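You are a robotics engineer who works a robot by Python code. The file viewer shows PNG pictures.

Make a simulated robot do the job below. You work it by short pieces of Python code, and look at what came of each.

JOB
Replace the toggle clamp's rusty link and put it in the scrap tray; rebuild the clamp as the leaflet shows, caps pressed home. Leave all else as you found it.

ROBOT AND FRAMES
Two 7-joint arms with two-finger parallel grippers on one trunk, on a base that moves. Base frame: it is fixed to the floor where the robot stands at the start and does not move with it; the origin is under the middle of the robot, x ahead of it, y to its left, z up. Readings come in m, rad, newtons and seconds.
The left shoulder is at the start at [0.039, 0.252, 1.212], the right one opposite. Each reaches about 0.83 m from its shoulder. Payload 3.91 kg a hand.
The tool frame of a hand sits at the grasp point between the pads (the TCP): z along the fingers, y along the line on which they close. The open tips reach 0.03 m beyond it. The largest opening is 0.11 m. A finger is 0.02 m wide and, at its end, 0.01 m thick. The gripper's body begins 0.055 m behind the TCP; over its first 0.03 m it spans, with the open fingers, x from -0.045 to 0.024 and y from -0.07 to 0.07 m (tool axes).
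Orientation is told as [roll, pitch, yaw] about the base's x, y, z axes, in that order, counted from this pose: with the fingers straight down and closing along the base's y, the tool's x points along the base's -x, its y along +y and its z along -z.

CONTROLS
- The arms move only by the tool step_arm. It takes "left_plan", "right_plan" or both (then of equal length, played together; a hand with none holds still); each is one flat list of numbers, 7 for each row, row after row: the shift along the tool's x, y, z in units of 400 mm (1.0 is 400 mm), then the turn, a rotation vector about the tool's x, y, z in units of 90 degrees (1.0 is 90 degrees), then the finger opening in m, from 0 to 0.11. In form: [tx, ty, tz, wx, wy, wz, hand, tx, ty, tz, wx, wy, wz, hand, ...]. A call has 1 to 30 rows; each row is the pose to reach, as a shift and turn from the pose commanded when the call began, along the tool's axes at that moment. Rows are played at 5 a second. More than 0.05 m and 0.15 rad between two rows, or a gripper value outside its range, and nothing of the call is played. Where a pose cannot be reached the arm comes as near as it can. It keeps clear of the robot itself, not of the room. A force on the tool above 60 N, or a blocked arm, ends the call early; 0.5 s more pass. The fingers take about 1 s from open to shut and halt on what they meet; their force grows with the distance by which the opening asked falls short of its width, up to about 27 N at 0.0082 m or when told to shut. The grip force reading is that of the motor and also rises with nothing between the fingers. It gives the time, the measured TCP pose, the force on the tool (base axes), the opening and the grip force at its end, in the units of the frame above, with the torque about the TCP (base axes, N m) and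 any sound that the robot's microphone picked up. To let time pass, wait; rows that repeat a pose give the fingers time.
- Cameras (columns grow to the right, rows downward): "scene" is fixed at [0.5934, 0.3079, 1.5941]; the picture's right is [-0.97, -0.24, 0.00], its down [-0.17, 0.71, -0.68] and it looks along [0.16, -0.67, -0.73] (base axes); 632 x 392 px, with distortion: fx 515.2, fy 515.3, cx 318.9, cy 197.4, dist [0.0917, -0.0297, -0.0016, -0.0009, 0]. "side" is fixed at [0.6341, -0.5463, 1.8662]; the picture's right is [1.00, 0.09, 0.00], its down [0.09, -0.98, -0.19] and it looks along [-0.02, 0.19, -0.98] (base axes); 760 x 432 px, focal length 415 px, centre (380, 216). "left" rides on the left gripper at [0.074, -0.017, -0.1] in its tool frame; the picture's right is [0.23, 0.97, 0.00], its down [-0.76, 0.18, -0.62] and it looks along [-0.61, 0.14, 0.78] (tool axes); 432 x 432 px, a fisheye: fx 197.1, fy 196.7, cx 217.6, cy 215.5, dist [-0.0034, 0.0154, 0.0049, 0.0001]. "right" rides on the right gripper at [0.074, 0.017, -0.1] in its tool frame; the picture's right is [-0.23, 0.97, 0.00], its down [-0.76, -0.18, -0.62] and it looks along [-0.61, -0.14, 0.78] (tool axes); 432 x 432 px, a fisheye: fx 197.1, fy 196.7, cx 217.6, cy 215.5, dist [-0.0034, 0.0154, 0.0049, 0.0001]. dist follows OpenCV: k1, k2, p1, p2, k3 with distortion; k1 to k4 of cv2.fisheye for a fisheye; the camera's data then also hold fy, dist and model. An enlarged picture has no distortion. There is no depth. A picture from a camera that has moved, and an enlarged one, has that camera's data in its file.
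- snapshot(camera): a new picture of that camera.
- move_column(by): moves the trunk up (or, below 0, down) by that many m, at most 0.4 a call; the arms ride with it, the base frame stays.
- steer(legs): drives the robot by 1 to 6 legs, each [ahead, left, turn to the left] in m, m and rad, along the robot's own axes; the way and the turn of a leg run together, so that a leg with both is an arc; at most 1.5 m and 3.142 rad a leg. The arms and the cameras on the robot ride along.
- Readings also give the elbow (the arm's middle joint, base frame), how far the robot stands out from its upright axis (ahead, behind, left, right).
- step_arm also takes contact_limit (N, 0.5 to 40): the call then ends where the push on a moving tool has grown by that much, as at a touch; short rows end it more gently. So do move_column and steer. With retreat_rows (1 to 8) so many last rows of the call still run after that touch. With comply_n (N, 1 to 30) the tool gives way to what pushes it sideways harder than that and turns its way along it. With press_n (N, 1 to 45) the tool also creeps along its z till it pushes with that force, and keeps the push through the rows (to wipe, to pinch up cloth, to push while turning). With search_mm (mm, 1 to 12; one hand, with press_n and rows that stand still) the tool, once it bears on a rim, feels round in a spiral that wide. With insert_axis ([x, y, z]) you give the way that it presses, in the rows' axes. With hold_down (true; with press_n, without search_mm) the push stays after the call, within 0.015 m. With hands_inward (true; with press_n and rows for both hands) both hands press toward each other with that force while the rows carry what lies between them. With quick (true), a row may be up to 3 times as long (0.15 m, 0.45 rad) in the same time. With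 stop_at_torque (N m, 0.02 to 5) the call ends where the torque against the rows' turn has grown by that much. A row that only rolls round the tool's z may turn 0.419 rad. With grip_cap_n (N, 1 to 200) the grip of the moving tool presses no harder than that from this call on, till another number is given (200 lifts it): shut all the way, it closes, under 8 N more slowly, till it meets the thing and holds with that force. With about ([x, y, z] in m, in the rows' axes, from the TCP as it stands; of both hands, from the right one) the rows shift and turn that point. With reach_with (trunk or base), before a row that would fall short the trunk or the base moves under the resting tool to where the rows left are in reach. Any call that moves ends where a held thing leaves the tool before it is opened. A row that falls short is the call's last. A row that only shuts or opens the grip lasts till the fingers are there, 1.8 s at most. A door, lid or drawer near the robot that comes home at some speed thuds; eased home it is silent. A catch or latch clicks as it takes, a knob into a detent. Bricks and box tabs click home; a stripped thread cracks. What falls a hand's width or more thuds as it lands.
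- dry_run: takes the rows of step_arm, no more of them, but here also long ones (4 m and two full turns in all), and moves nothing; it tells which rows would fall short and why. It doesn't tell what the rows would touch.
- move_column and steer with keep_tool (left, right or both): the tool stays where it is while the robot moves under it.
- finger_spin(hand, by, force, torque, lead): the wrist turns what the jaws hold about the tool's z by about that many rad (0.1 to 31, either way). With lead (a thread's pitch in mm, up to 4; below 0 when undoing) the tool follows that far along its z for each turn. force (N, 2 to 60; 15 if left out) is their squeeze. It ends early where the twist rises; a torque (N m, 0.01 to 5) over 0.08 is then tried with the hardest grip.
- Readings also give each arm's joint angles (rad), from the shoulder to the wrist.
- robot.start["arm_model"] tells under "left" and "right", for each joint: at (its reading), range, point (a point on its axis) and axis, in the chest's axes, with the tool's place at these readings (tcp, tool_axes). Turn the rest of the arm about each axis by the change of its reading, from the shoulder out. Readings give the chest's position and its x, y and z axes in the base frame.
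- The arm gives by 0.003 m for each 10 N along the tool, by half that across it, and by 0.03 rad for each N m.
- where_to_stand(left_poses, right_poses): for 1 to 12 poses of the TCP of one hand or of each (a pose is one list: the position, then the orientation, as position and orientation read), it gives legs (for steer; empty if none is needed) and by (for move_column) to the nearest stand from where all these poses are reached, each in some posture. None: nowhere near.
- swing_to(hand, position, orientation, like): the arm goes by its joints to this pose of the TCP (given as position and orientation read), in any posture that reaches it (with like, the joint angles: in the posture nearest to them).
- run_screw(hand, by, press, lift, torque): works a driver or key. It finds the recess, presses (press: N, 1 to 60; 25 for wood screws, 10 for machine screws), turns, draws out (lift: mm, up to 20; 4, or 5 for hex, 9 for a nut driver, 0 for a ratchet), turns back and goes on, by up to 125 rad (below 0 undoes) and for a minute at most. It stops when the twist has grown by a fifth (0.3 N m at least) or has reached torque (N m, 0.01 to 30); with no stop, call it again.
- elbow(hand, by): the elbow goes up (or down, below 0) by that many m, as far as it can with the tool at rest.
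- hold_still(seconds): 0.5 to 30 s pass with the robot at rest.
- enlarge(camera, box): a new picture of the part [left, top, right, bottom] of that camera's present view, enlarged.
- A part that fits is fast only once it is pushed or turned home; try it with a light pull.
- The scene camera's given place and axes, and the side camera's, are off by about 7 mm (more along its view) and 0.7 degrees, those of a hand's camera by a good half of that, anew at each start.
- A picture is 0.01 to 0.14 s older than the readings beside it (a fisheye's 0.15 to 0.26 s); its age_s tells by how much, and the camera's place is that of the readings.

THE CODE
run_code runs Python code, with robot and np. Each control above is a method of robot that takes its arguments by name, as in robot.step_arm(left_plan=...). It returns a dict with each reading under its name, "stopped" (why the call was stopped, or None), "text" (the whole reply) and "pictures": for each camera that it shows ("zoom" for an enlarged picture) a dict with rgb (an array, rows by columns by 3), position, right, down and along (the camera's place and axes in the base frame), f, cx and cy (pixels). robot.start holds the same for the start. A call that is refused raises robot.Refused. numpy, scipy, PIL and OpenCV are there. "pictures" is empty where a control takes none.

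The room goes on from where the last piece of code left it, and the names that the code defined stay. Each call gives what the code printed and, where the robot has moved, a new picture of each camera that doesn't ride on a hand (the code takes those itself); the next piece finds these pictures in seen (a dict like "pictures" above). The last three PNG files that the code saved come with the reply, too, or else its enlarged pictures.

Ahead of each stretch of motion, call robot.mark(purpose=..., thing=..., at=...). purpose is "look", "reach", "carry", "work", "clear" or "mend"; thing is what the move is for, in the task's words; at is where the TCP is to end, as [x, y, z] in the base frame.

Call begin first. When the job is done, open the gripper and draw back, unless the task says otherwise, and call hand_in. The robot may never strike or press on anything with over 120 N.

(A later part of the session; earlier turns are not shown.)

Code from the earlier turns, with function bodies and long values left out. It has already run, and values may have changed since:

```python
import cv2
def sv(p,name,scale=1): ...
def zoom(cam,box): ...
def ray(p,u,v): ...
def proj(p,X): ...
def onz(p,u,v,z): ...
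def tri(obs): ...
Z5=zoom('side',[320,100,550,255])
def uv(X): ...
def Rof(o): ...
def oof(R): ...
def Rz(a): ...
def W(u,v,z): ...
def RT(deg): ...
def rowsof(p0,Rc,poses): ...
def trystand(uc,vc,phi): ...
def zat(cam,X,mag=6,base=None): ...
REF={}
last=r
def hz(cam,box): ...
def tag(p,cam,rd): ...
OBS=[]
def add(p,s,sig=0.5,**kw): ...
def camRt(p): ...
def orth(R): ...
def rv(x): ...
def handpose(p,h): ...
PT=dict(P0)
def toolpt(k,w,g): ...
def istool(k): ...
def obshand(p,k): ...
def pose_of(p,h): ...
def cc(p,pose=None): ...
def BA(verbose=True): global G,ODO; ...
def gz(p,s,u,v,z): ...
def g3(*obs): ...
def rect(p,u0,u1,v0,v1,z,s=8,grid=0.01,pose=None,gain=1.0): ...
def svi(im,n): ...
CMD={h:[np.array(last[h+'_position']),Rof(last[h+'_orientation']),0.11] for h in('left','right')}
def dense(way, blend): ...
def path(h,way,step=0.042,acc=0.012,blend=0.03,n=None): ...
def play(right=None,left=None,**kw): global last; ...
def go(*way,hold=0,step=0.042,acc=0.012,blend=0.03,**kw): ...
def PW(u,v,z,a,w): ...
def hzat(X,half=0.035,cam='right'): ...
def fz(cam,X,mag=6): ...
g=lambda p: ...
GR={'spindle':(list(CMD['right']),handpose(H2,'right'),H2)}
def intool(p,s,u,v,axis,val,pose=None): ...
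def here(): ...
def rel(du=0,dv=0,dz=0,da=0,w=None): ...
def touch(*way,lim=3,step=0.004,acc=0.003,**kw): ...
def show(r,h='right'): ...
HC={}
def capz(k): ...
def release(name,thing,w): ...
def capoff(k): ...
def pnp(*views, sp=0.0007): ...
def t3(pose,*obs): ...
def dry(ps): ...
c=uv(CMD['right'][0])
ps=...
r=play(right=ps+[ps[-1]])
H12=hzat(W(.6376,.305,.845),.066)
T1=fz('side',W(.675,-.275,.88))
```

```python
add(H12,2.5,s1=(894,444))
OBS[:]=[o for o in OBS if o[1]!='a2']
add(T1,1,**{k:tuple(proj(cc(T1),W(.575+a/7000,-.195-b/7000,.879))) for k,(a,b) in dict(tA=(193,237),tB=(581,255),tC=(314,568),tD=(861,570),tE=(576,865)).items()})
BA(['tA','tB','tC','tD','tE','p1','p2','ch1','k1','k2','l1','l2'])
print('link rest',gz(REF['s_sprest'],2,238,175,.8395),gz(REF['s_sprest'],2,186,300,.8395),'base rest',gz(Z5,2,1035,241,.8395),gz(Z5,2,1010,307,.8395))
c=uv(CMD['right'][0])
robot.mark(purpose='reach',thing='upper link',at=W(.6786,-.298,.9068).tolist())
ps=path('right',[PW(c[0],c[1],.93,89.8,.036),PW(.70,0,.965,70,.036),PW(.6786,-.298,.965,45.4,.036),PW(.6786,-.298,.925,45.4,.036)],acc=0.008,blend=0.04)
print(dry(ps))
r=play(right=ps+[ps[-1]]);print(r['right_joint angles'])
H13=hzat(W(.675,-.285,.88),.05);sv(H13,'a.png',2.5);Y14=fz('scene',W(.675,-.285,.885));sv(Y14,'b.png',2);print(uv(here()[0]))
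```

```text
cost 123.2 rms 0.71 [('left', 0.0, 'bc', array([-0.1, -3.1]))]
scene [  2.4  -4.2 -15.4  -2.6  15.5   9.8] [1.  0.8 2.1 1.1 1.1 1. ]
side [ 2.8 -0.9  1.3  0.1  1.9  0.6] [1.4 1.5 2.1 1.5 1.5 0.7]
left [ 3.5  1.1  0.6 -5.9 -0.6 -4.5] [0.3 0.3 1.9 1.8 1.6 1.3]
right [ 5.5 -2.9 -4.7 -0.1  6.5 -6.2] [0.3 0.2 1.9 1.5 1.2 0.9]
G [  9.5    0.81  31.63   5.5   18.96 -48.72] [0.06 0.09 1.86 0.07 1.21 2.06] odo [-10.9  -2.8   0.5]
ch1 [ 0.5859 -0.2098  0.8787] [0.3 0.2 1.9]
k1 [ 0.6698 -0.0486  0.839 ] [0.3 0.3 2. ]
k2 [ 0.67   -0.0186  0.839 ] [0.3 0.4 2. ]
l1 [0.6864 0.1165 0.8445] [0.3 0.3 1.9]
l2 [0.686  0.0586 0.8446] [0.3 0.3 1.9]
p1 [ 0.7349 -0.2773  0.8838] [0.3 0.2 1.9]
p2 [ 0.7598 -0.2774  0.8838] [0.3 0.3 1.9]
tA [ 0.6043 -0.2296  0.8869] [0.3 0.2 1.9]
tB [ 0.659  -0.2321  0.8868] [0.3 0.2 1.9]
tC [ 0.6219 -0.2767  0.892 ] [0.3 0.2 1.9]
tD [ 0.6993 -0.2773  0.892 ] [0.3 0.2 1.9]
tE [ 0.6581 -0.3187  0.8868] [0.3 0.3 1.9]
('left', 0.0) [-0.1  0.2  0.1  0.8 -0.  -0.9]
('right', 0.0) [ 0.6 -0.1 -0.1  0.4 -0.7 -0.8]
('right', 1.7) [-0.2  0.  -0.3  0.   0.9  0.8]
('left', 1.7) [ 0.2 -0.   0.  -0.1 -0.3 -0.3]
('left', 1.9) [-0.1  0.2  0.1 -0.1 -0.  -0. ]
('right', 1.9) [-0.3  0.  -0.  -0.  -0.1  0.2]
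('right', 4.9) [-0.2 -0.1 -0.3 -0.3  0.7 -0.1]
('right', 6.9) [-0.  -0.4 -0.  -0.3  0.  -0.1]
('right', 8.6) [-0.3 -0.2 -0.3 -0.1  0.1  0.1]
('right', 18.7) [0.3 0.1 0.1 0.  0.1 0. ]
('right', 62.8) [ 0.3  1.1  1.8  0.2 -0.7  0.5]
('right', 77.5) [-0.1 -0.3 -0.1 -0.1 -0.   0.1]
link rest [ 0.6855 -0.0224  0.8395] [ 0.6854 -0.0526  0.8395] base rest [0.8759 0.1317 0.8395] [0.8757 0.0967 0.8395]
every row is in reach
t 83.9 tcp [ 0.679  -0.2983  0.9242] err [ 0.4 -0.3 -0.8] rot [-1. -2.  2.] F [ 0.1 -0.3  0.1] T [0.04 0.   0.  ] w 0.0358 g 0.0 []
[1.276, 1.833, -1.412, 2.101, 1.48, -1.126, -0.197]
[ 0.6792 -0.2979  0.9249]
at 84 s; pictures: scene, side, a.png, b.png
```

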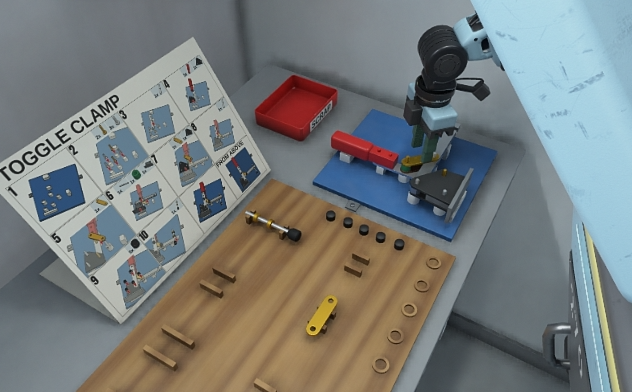

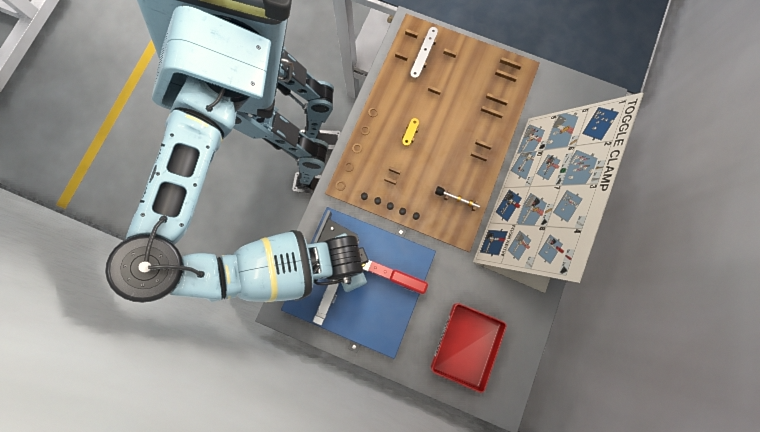

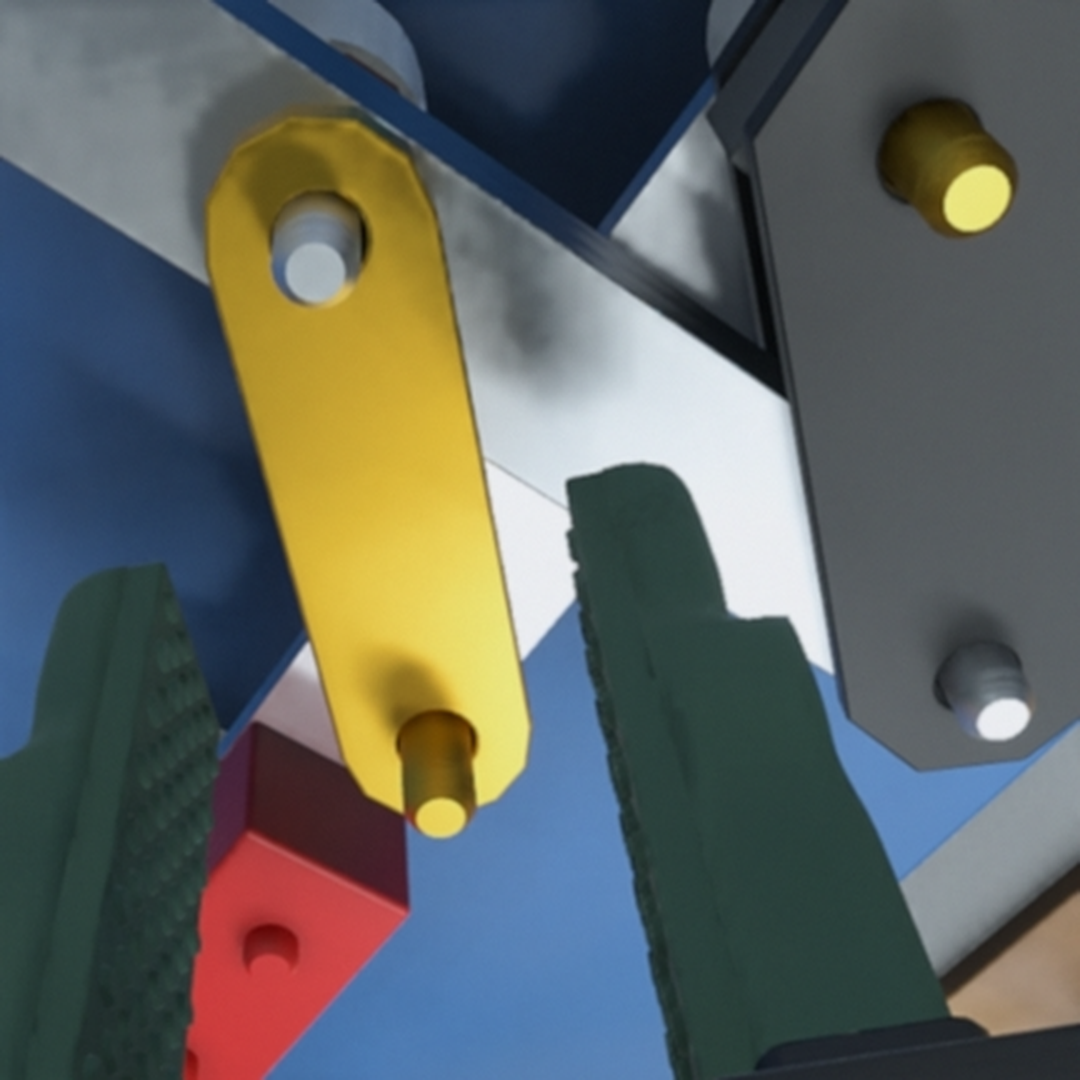

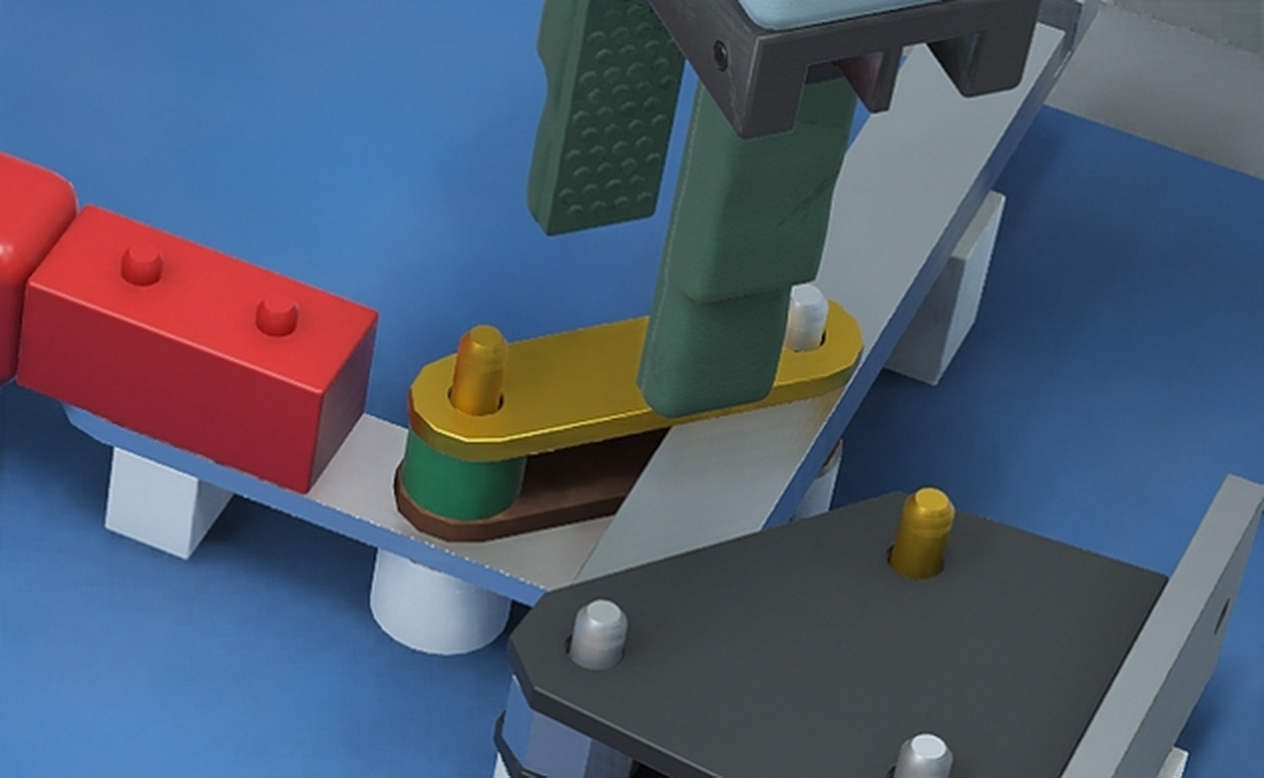

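```python
add(H13,2.5,tE=(315,272),tC=(977,198),tD=(439,818),tB=(1003,719),Tpm=(163,562),Tpp=(566,481))
add(Y14,2,Tmm=(548,236),Tpm=(655,215),tC=(932,500),tB=(604,613),tA=(929,748),tD=(485,336))
BA(['tA','tB','tC','tD','tE','p1','ch1','k1'])
def grip(name,pose,wmin,wmax,fmax=6):
    ps=path('right',[pose],acc=0.008)
    r=play(right=ps+[ps[-1],(ps[-1][0],ps[-1][1],0)]);GR[name]=(list(CMD['right']),here());print('grip at',uv(GR[name][1][0]))
    return wmin<r['right_width']<wmax and np.linalg.norm(r['right_force'])<fmax
robot.mark(purpose='reach',thing='upper link',at=W(.6786,-.298,.9068).tolist())
if grip('link',PW(.6786,-.298,.9068,45.4,.036),.02,.0235):
    robot.mark(purpose='work',thing='upper link',at=W(.6786,-.298,.93).tolist())
    touch(rel(0,0,24),lim=10,step=0.005)
HC['link']=hzat(W(.675,-.285,.895),.05);sv(HC['link'],'a.png',2.5);Y14=fz('scene',W(.675,-.285,.885));sv(Y14,'b.png',2)
```

```text
cost 156.7 rms 0.8 [('right', 83.9, 'tD', array([-2.2,  4. ])), ('scene', 83.9, 'Tmm', array([-0.9, -3.4]))]
scene [  2.2  -3.9 -16.   -2.   15.3   9.6] [1.  0.8 2.1 1.1 1.1 1. ]
side [ 2.6 -2.1  0.8  1.1  2.2  0.5] [1.4 1.5 2.1 1.5 1.5 0.7]
left [ 3.5  1.1  0.6 -5.7 -0.5 -4.4] [0.3 0.3 1.9 1.7 1.6 1.3]
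right [ 5.6 -3.  -4.7 -0.9  7.  -5.9] [0.2 0.2 1.9 1.4 1.2 0.9]
G [  9.5    0.8   31.62   5.5   19.57 -49.06] [0.05 0.07 1.86 0.07 1.18 2.06] odo [-11.   -2.9   0.5]
ch1 [ 0.5859 -0.21    0.8785] [0.2 0.2 1.9]
k1 [ 0.6698 -0.0487  0.839 ] [0.3 0.3 2. ]
p1 [ 0.735  -0.2775  0.8836] [0.2 0.2 1.9]
tA [ 0.6043 -0.2298  0.8866] [0.2 0.2 1.9]
tB [ 0.6591 -0.2324  0.8864] [0.2 0.2 1.9]
tC [ 0.622  -0.277   0.8917] [0.2 0.2 1.9]
tD [ 0.6992 -0.2774  0.8917] [0.2 0.2 1.9]
tE [ 0.6581 -0.3186  0.8866] [0.2 0.2 1.9]
('left', 0.0) [-0.1  0.1  0.1  0.7 -0.  -0.8]
('right', 0.0) [ 0.4 -0.2 -0.3  0.2 -0.3 -0.9]
('right', 1.7) [-0.2 -0.  -0.5 -0.1  1.3  0.9]
('left', 1.7) [ 0.2  0.   0.1  0.  -0.3 -0.3]
('left', 1.9) [-0.2  0.2  0.1 -0.1 -0.1 -0.1]
('right', 1.9) [-0.3  0.  -0.1 -0.  -0.1  0.2]
('right', 4.9) [-0.2 -0.2 -0.3 -0.2  0.8 -0.1]
('right', 6.9) [-0.  -0.5 -0.  -0.3  0.  -0.1]
('right', 8.6) [-0.3 -0.3 -0.3 -0.1  0.1  0.1]
('right', 18.7) [ 0.3 -0.1 -0.1 -0.   0.2  0. ]
('right', 62.8) [ 0.3  0.9  1.5  0.3 -1.   0.9]
('right', 77.5) [-0.1 -0.3 -0.1 -0.1 -0.   0.1]
('right', 83.9) [ 0.4  0.6  0.8  1.  -0.1 -0.9]
t 85.3 tcp [ 0.6781 -0.2995  0.9066] err [-0.5 -1.5 -0.2] rot [-1. -2.  2.] F [ 0.4 -0.4 -1. ] T [-0.01 -0.    0.01] w 0.0218 g 27.1 []
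grip at [ 0.6778 -0.2988  0.9071]
t 87.2 tcp [ 0.6781 -0.2984  0.931 ] err [-0.5 -0.4  0.2] rot [-1. -2.  2.] F [ 0.2  0.6 -1.9] T [-0.03  0.02  0.04] w 0.0218 g 27.2 []
at 87 s; pictures: scene, side, a.png, b.png
```

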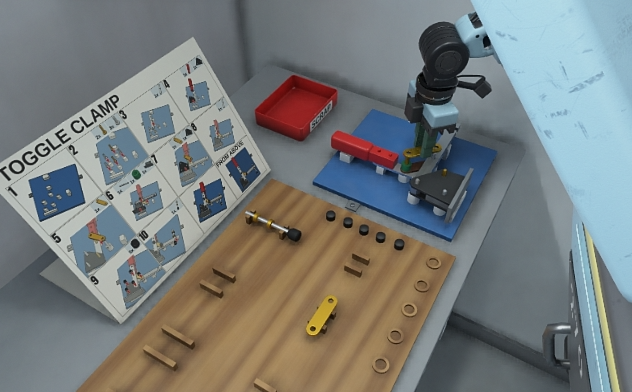

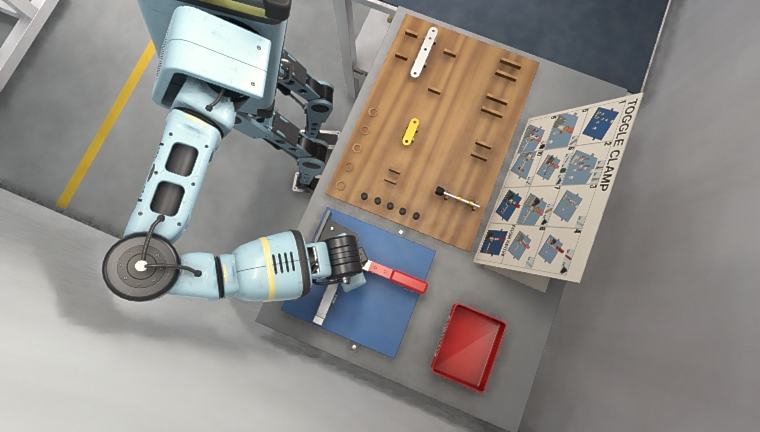

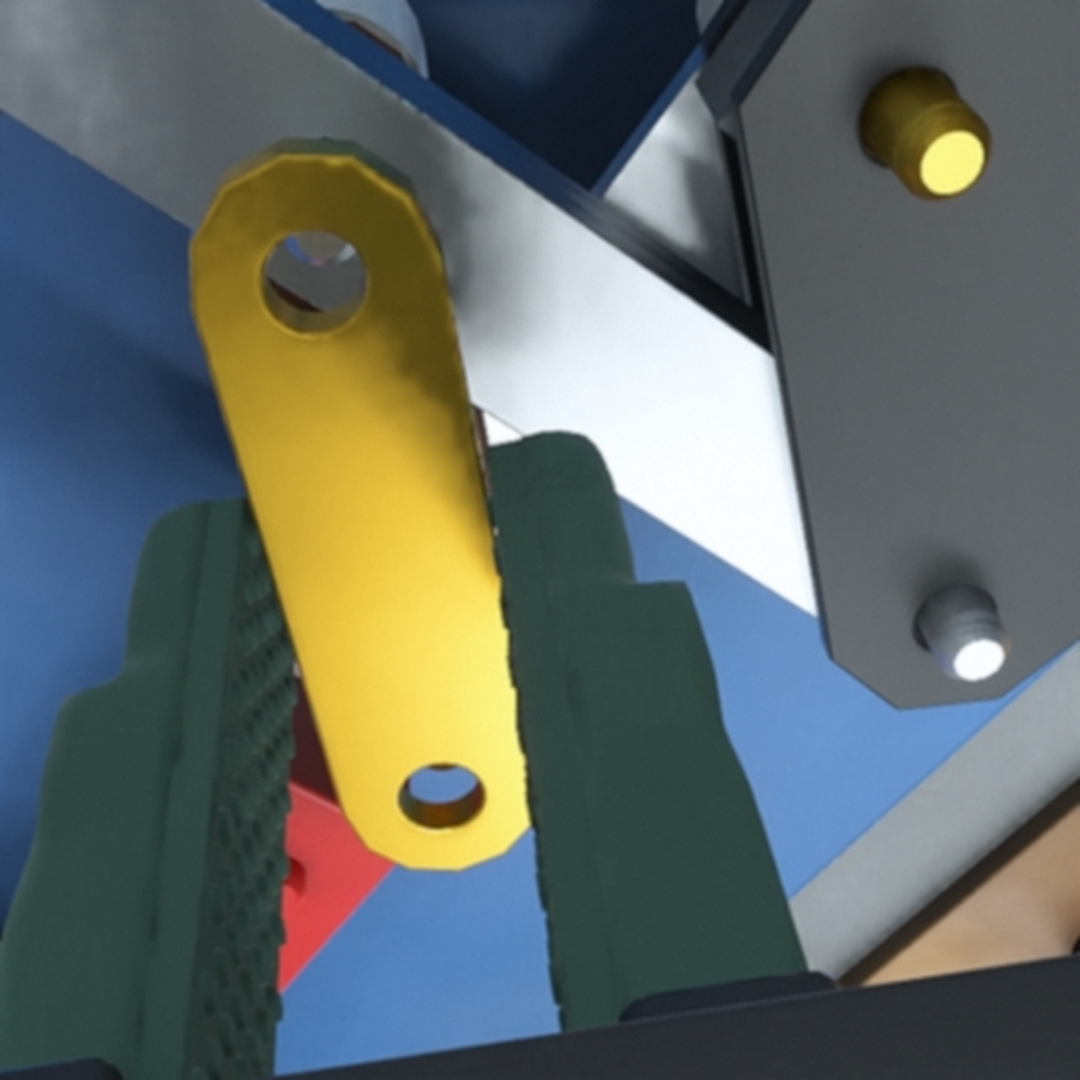

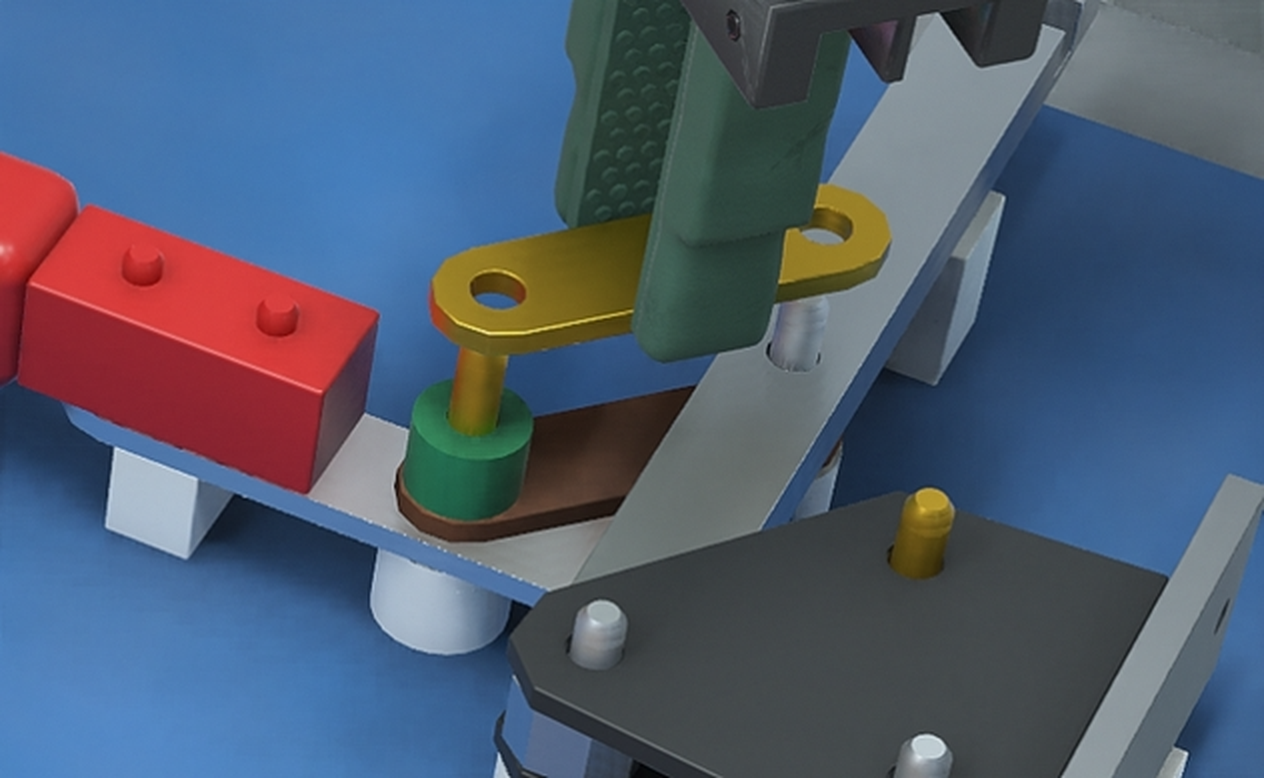

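```python
c=uv(CMD['right'][0])
robot.mark(purpose='carry',thing='upper link',at=W(.6854,-.0375,.872).tolist())
ps=path('right',[PW(c[0],c[1]+.003,.958,47,0),PW(.6854,-.0375,.945,89.8,0),PW(.6854,-.0375,.874,89.8,0)],acc=0.008,blend=0.04)
r=play(right=ps+[PW(.6854,-.0375,.872,89.8,0)])
assert r['right_force'][2]<8
sv(hzat(W(.6854,-.0375,.845),.05),'c.png',1.5)
release('link','upper link',.036)
poly=np.array([(585.9,-210),(664.5,-219.6),(672,-228),(671,-240.5),(630.5,-290.7),(585.5,-293.4)],np.float32);m=cv2.moments(poly);print('COM',m['m10']/m['m00'],m['m01']/m['m00'])
robot.mark(purpose='reach',thing='upper cheek plate',at=W(.6295,-.2531,.9066).tolist())
go(PW(.6854,-.0375,.94,89.8,.04),PW(.6295,-.2531,.965,-1.8,.094),PW(.6295,-.2531,.928,-1.8,.094),acc=0.008,blend=0.035,hold=1)
H14=hzat(W(.625,-.253,.885),.06);sv(H14,'a.png',2.5);Y15=fz('scene',W(.635,-.26,.885));sv(Y15,'b.png',2);print(uv(here()[0]))
```

```text
t 90.4 tcp [ 0.6861 -0.0374  0.874 ] err [0.7 0.1 2. ] rot [ 1. -0. -5.] F [ 0.2 -1.4  3.7] T [-0.03  0.04 -0.03] w 0.0218 g 26.9 []
t 91.4 tcp [ 0.6861 -0.0374  0.8739] err [0.7 0.1 1.9] rot [ 1. -0. -5.] F [-0.3 -0.2 -0.1] T [-0.02  0.03  0.03] w 0.0367 g 0.1 []
COM 621.37129667352 -249.52486311589627
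t 95.5 tcp [ 0.6272 -0.2532  0.9277] err [-2.3 -0.1 -0.3] rot [-0. -4.  2.] F [-0.  1.  0.] T [ 0.01 -0.02  0.03] w 0.0927 g 0.1 []
[ 0.6274 -0.2534  0.9277]
at 96 s; pictures: scene, side, c.png, a.png, b.png
```

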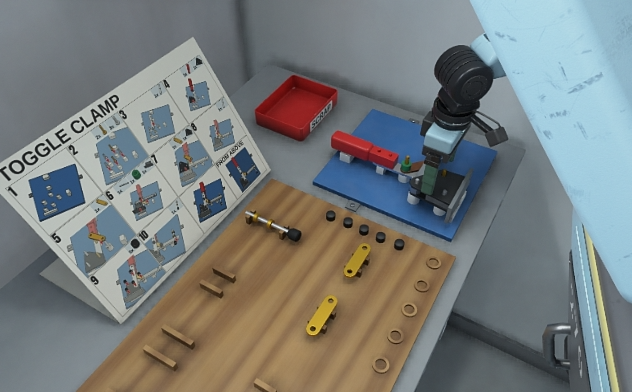

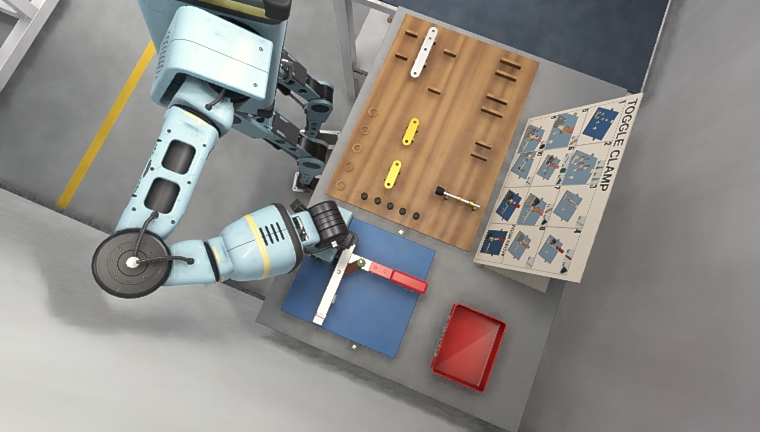

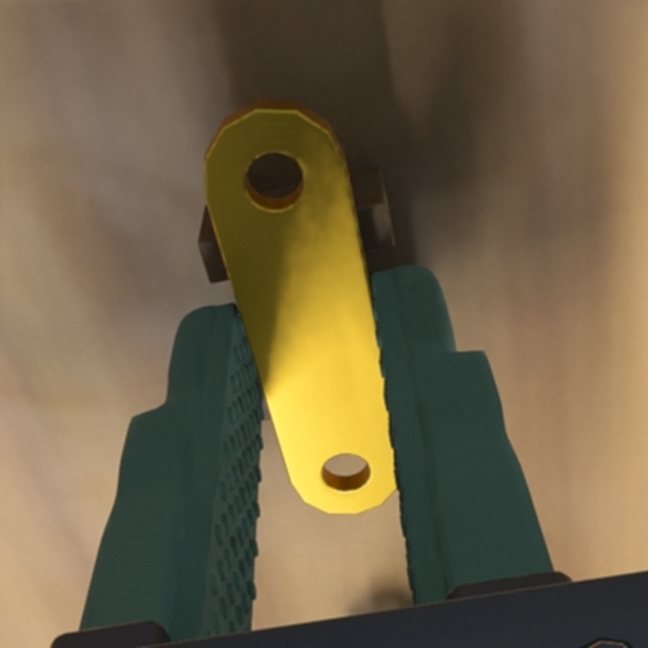

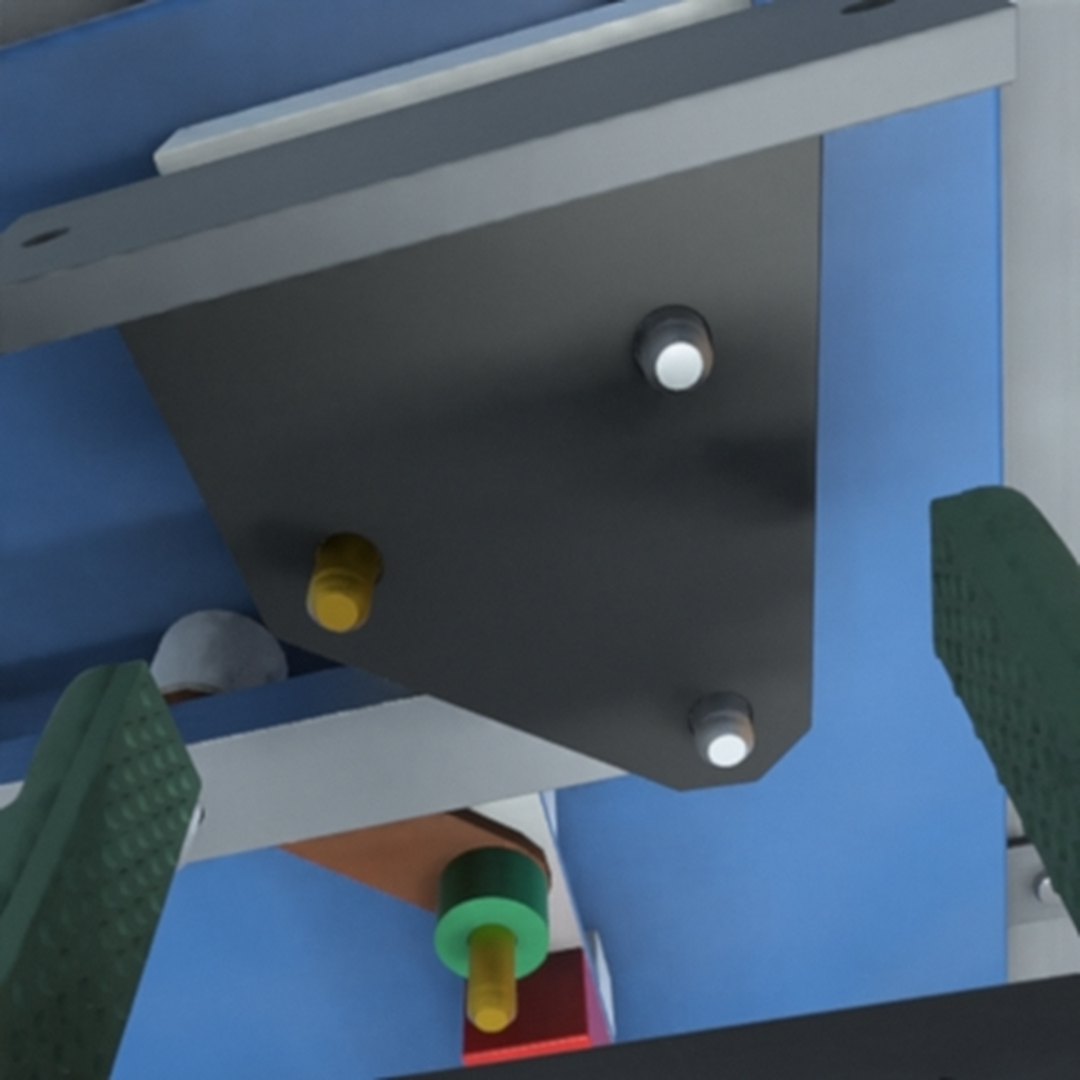

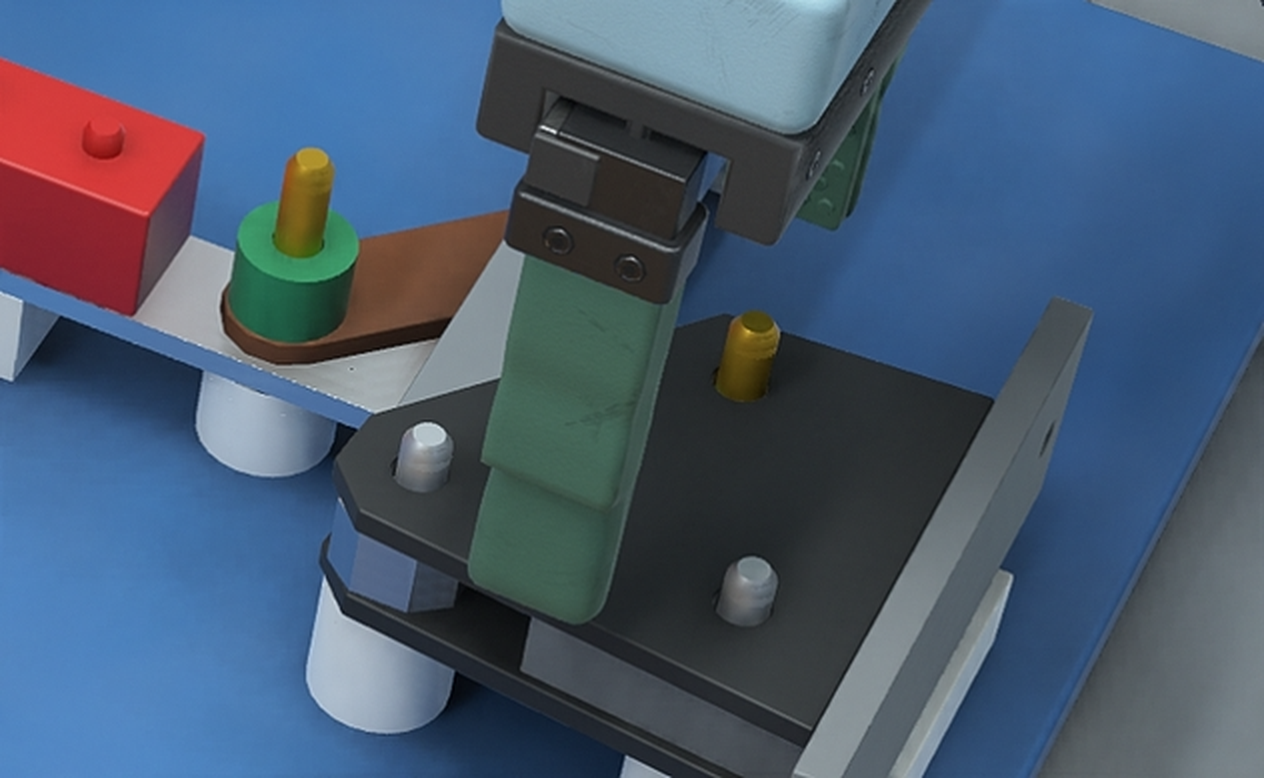

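```python
def grip(name,pose,wmin,wmax,fmax=6,**kw):
    ps=path('right',[pose],acc=0.008);play(right=ps)
    e=uv(pose[0]-here()[0])*1000;e=np.where(abs(e)>0.7,e*0.7,0);a=rel(*e)
    r=play(right=([a] if abs(e).max()>0 else [])+[(a[0],a[1],0)],**kw);GR[name]=(list(CMD['right']),here());print('corr',e,'grip at',uv(GR[name][1][0]))
    return wmin<r['right_width']<wmax and np.linalg.norm(r['right_force'])<fmax
robot.mark(purpose='reach',thing='upper cheek plate',at=W(.6295,-.2531,.9064).tolist())
if grip('cheek',PW(.6298,-.2531,.9064,-1.8,.094),.073,.08):
    robot.mark(purpose='work',thing='upper cheek plate',at=W(.6295,-.2531,.93).tolist())
    touch(rel(0,0,24),lim=8,step=0.005)
HC['cheek']=hzat(W(.625,-.253,.90),.06);sv(HC['cheek'],'a.png',2.5);Y15=fz('scene',W(.635,-.26,.885));sv(Y15,'b.png',2)
```

```text
t 96.6 tcp [ 0.6283 -0.2537  0.9051] err [-1.5 -0.6 -1.3] rot [-0. -4.  3.] F [-0.3  0.   0.6] T [-0.03 -0.01  0.  ] w 0.0927 g 0.0 []
t 97.7 tcp [ 0.6293 -0.2533  0.906 ] err [-1.2 -0.2 -1. ] rot [-2. -4.  3.] F [ 0.1 -0.4  0.6] T [ 0.02  0.02 -0.01] w 0.0769 g 27.0 []
corr [0.7  0.   0.63] grip at [ 0.6301 -0.2534  0.9064]
t 99.5 tcp [ 0.6287 -0.2527  0.9302] err [-1.8  0.4 -0.8] rot [-1. -7.  6.] F [-0.2 -0.2 -2. ] T [ 0.01  0.01 -0.02] w 0.0769 g 27.0 []
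at 100 s; pictures: scene, side, a.png, b.png
```

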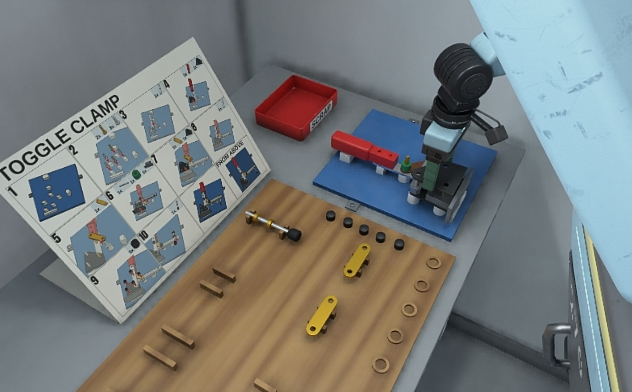

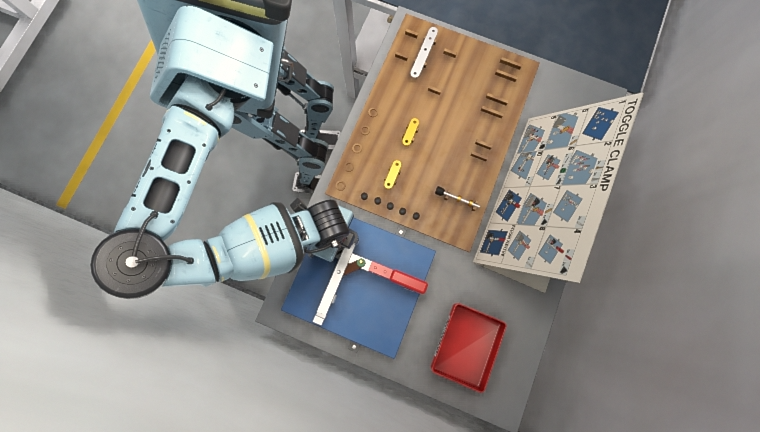

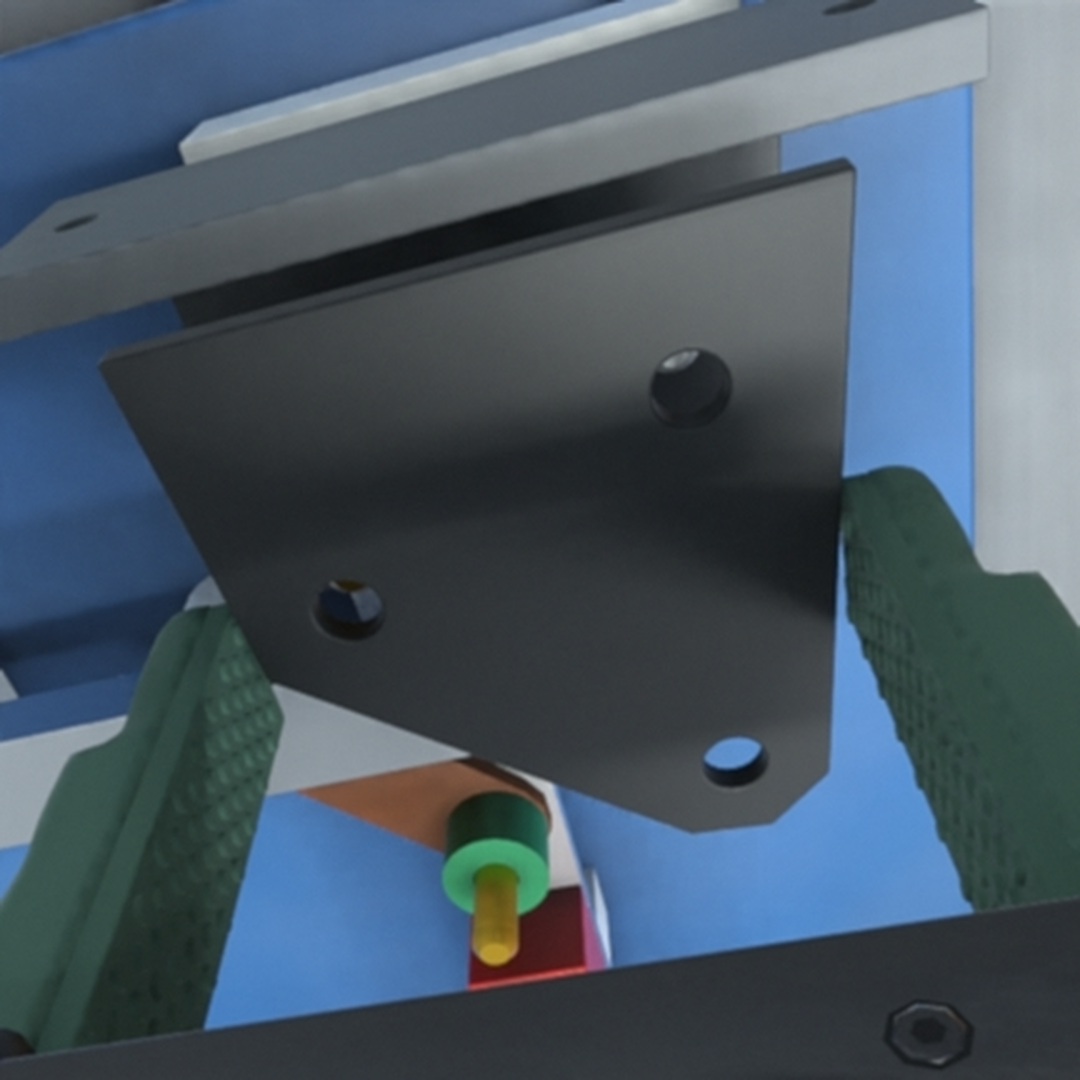

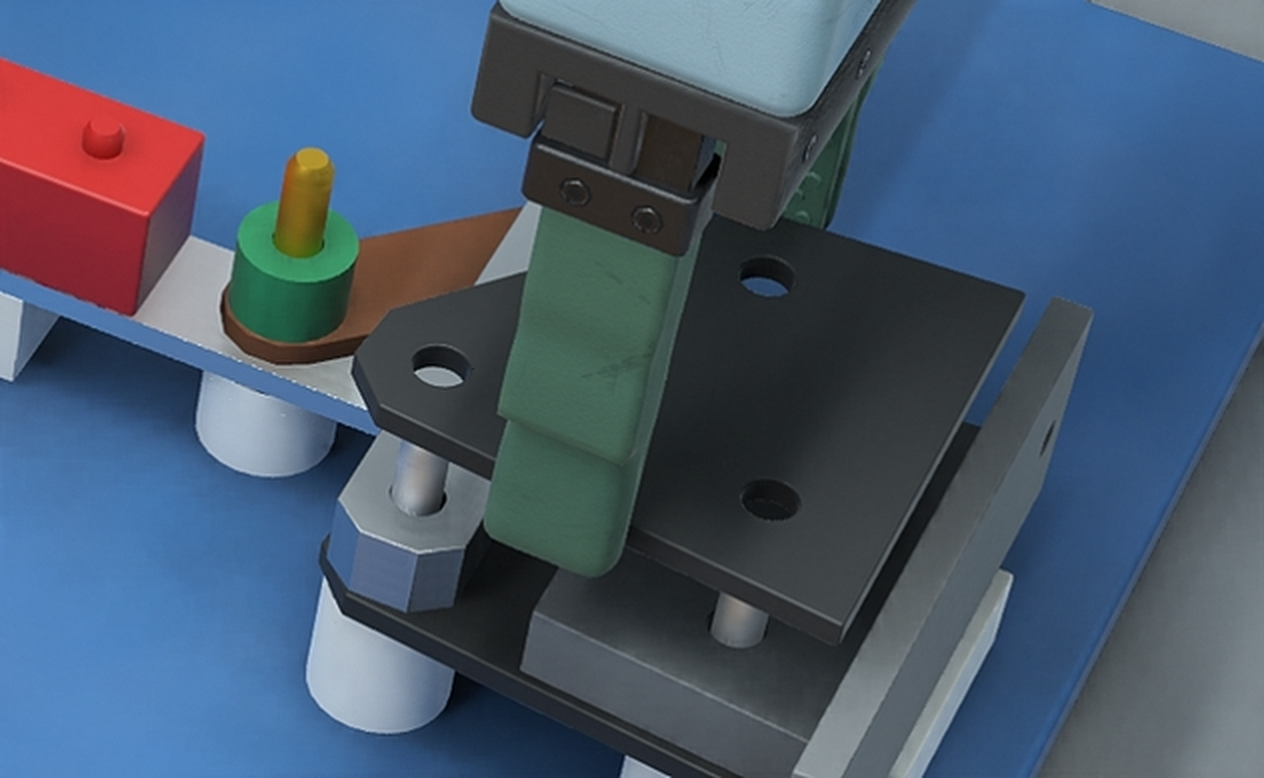

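```python
ps_=pnp((HC['cheek'],2.5,dict(tD=(495,953),f1=(988,8),f3=(988,77))))
for n,a,b in [('tA',(691,388),(771,499)),('tB',(735,762),(441,366)),('tC',(349,609),(767,276))]:
    X,res=t3(ps_,(HC['cheek'],2.5,*a),(Y15,2,*b));print(n,uv(X),res,'need',(uv(PT[n]-X)*1000).round(1),'tool',(ps_[1].T@(X-ps_[0])*1000).round(1))
c=uv(CMD['right'][0])
robot.mark(purpose='carry',thing='upper cheek plate',at=W(.8845,.1104,.8727).tolist())
ps=path('right',[PW(c[0]+.003,c[1]+.003,.958,-1.8,0),PW(.8845,.1104,.94,-1.8,0),PW(.8845,.1104,.877,-1.8,0)],acc=0.007,blend=0.04)
print(dry(ps));r=play(right=ps)
H15=hzat(W(.878,.11,.848),.06);sv(H15,'a.png',2);sv(fz('scene',W(.878,.11,.848),4),'b.png',1.6);print(uv(here()[0]))
```

```text
pnp [ 0.6296 -0.2521  0.9298] vs cmd [-0.9  1.  -1.2] [-1.8 -5.7  4.8] res [-0.5 -1.2 -0.6  1.5  1.  -0.7]
tA [ 0.604  -0.2289  0.9029] [0.31 0.31] need [  0.3  -0.9 -16.3] tool [26.4 22.6 26.7]
tB [ 0.659  -0.2313  0.9024] [0.23 0.23] need [  0.   -1.1 -15.9] tool [-28.7  21.6  27.5]
tC [ 0.6218 -0.2759  0.9026] [0.33 0.33] need [  0.2  -1.1 -10.9] tool [  7.3 -24.   27.2]
every row is in reach
t 103.5 tcp [0.8835 0.1101 0.8743] err [-1.  -0.3 -2.7] rot [-0. -5.  2.] F [-0.8  0.1 -2.1] T [-0.   -0.03  0.04] w 0.0769 g 27.2 []
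[0.8832 0.1104 0.8752]
at 103 s; pictures: scene, side, a.png, b.png
```

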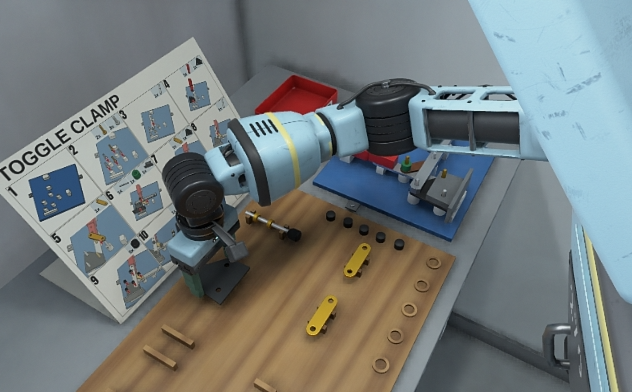

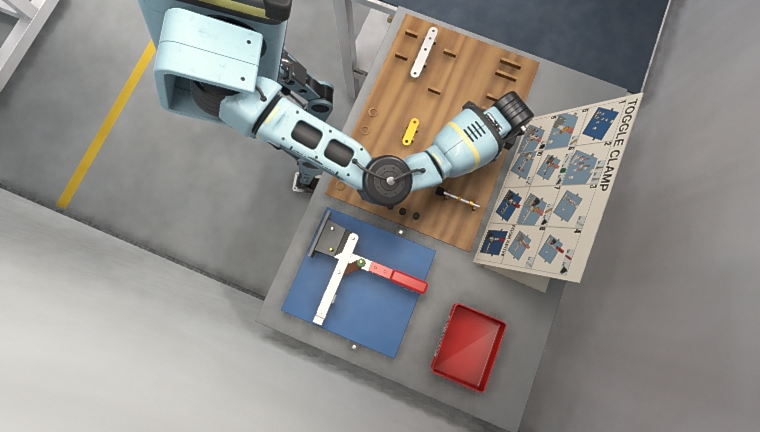

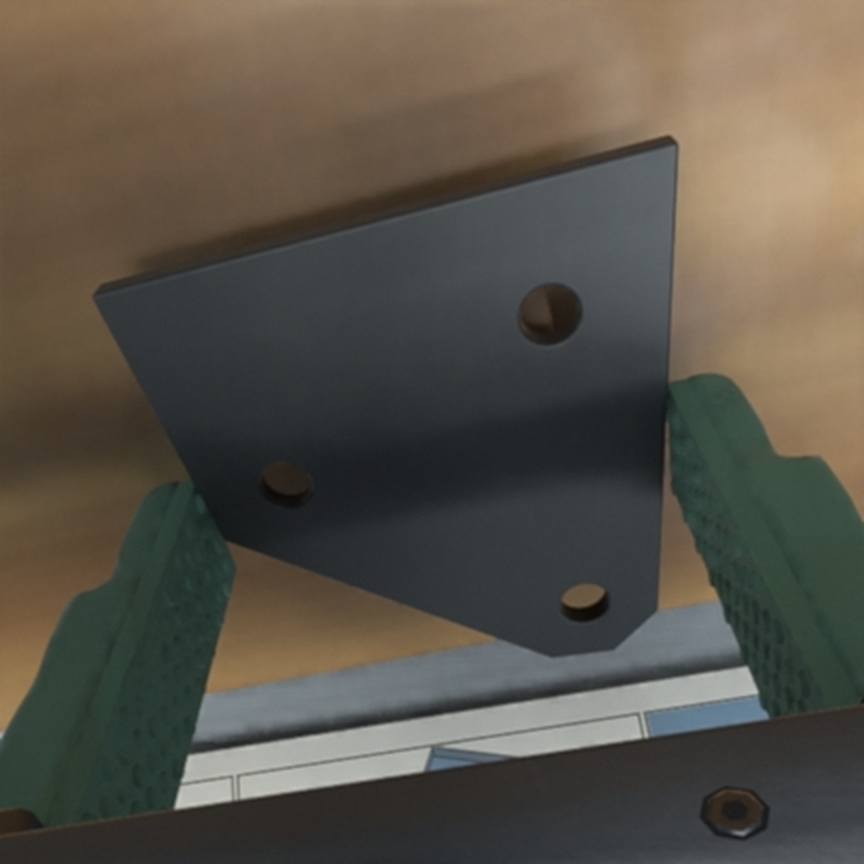

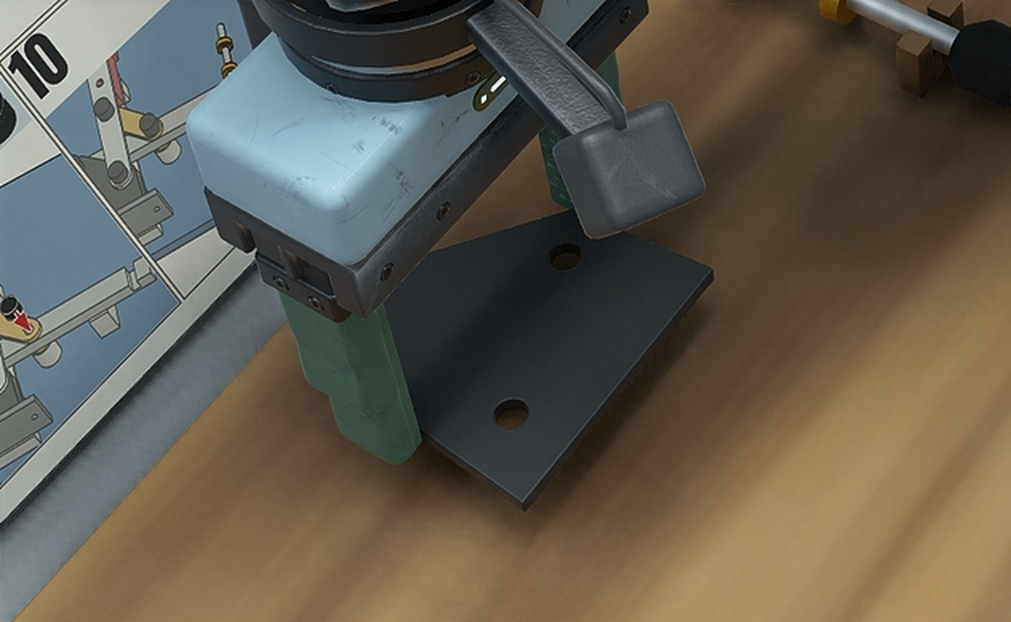

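```python
T2=fz('side',W(.665,-.30,.87),4.2);svi(rect(T2,.575,.74,-.40,-.205,.8735,5.5),'c.png')
r=play(right=[rel(0,0,-1.8),rel(0,0,-3.2)])
assert r['right_force'][2]<8
release('cheek','upper cheek plate',.092)
c=uv(CMD['right'][0]);e=uv(PT['tD'])
robot.mark(purpose='reach',thing='green spacer',at=W(e[0],e[1],.8945).tolist())
go(PW(c[0],c[1],.94,-1.8,.092),PW(e[0],e[1],.968,0,.034),PW(e[0],e[1],.8945,0,.034),acc=0.008,blend=0.035)
H16=hzat(W(.69,-.277,.87),.04);sv(H16,'a.png',2);sv(fz('scene',W(.685,-.28,.875)),'b.png',1.6);print(uv(here()[0]))
```

```text
t 104.1 tcp [0.8844 0.1102 0.8722] err [-0.1 -0.2 -1.6] rot [-0. -5.  2.] F [-0.5 -0.4 -2.7] T [ 0.01 -0.02  0.04] w 0.0769 g 27.4 []
t 104.7 tcp [0.885  0.112  0.8739] err [0.5 1.6 0.1] rot [-0. -5.  2.] F [ 0.3 -0.2 -0.7] T [-0.01  0.01  0.01] w 0.0921 g 0.0 []
t 108.8 tcp [ 0.6978 -0.2784  0.8942] err [-1.4 -1.  -0.3] rot [-3. -1.  1.] F [0.5 0.4 1.1] T [-0.01  0.01  0.01] w 0.0352 g 0.1 []
[ 0.6974 -0.279   0.8947]
at 109 s; pictures: scene, side, c.png, a.png, b.png
```

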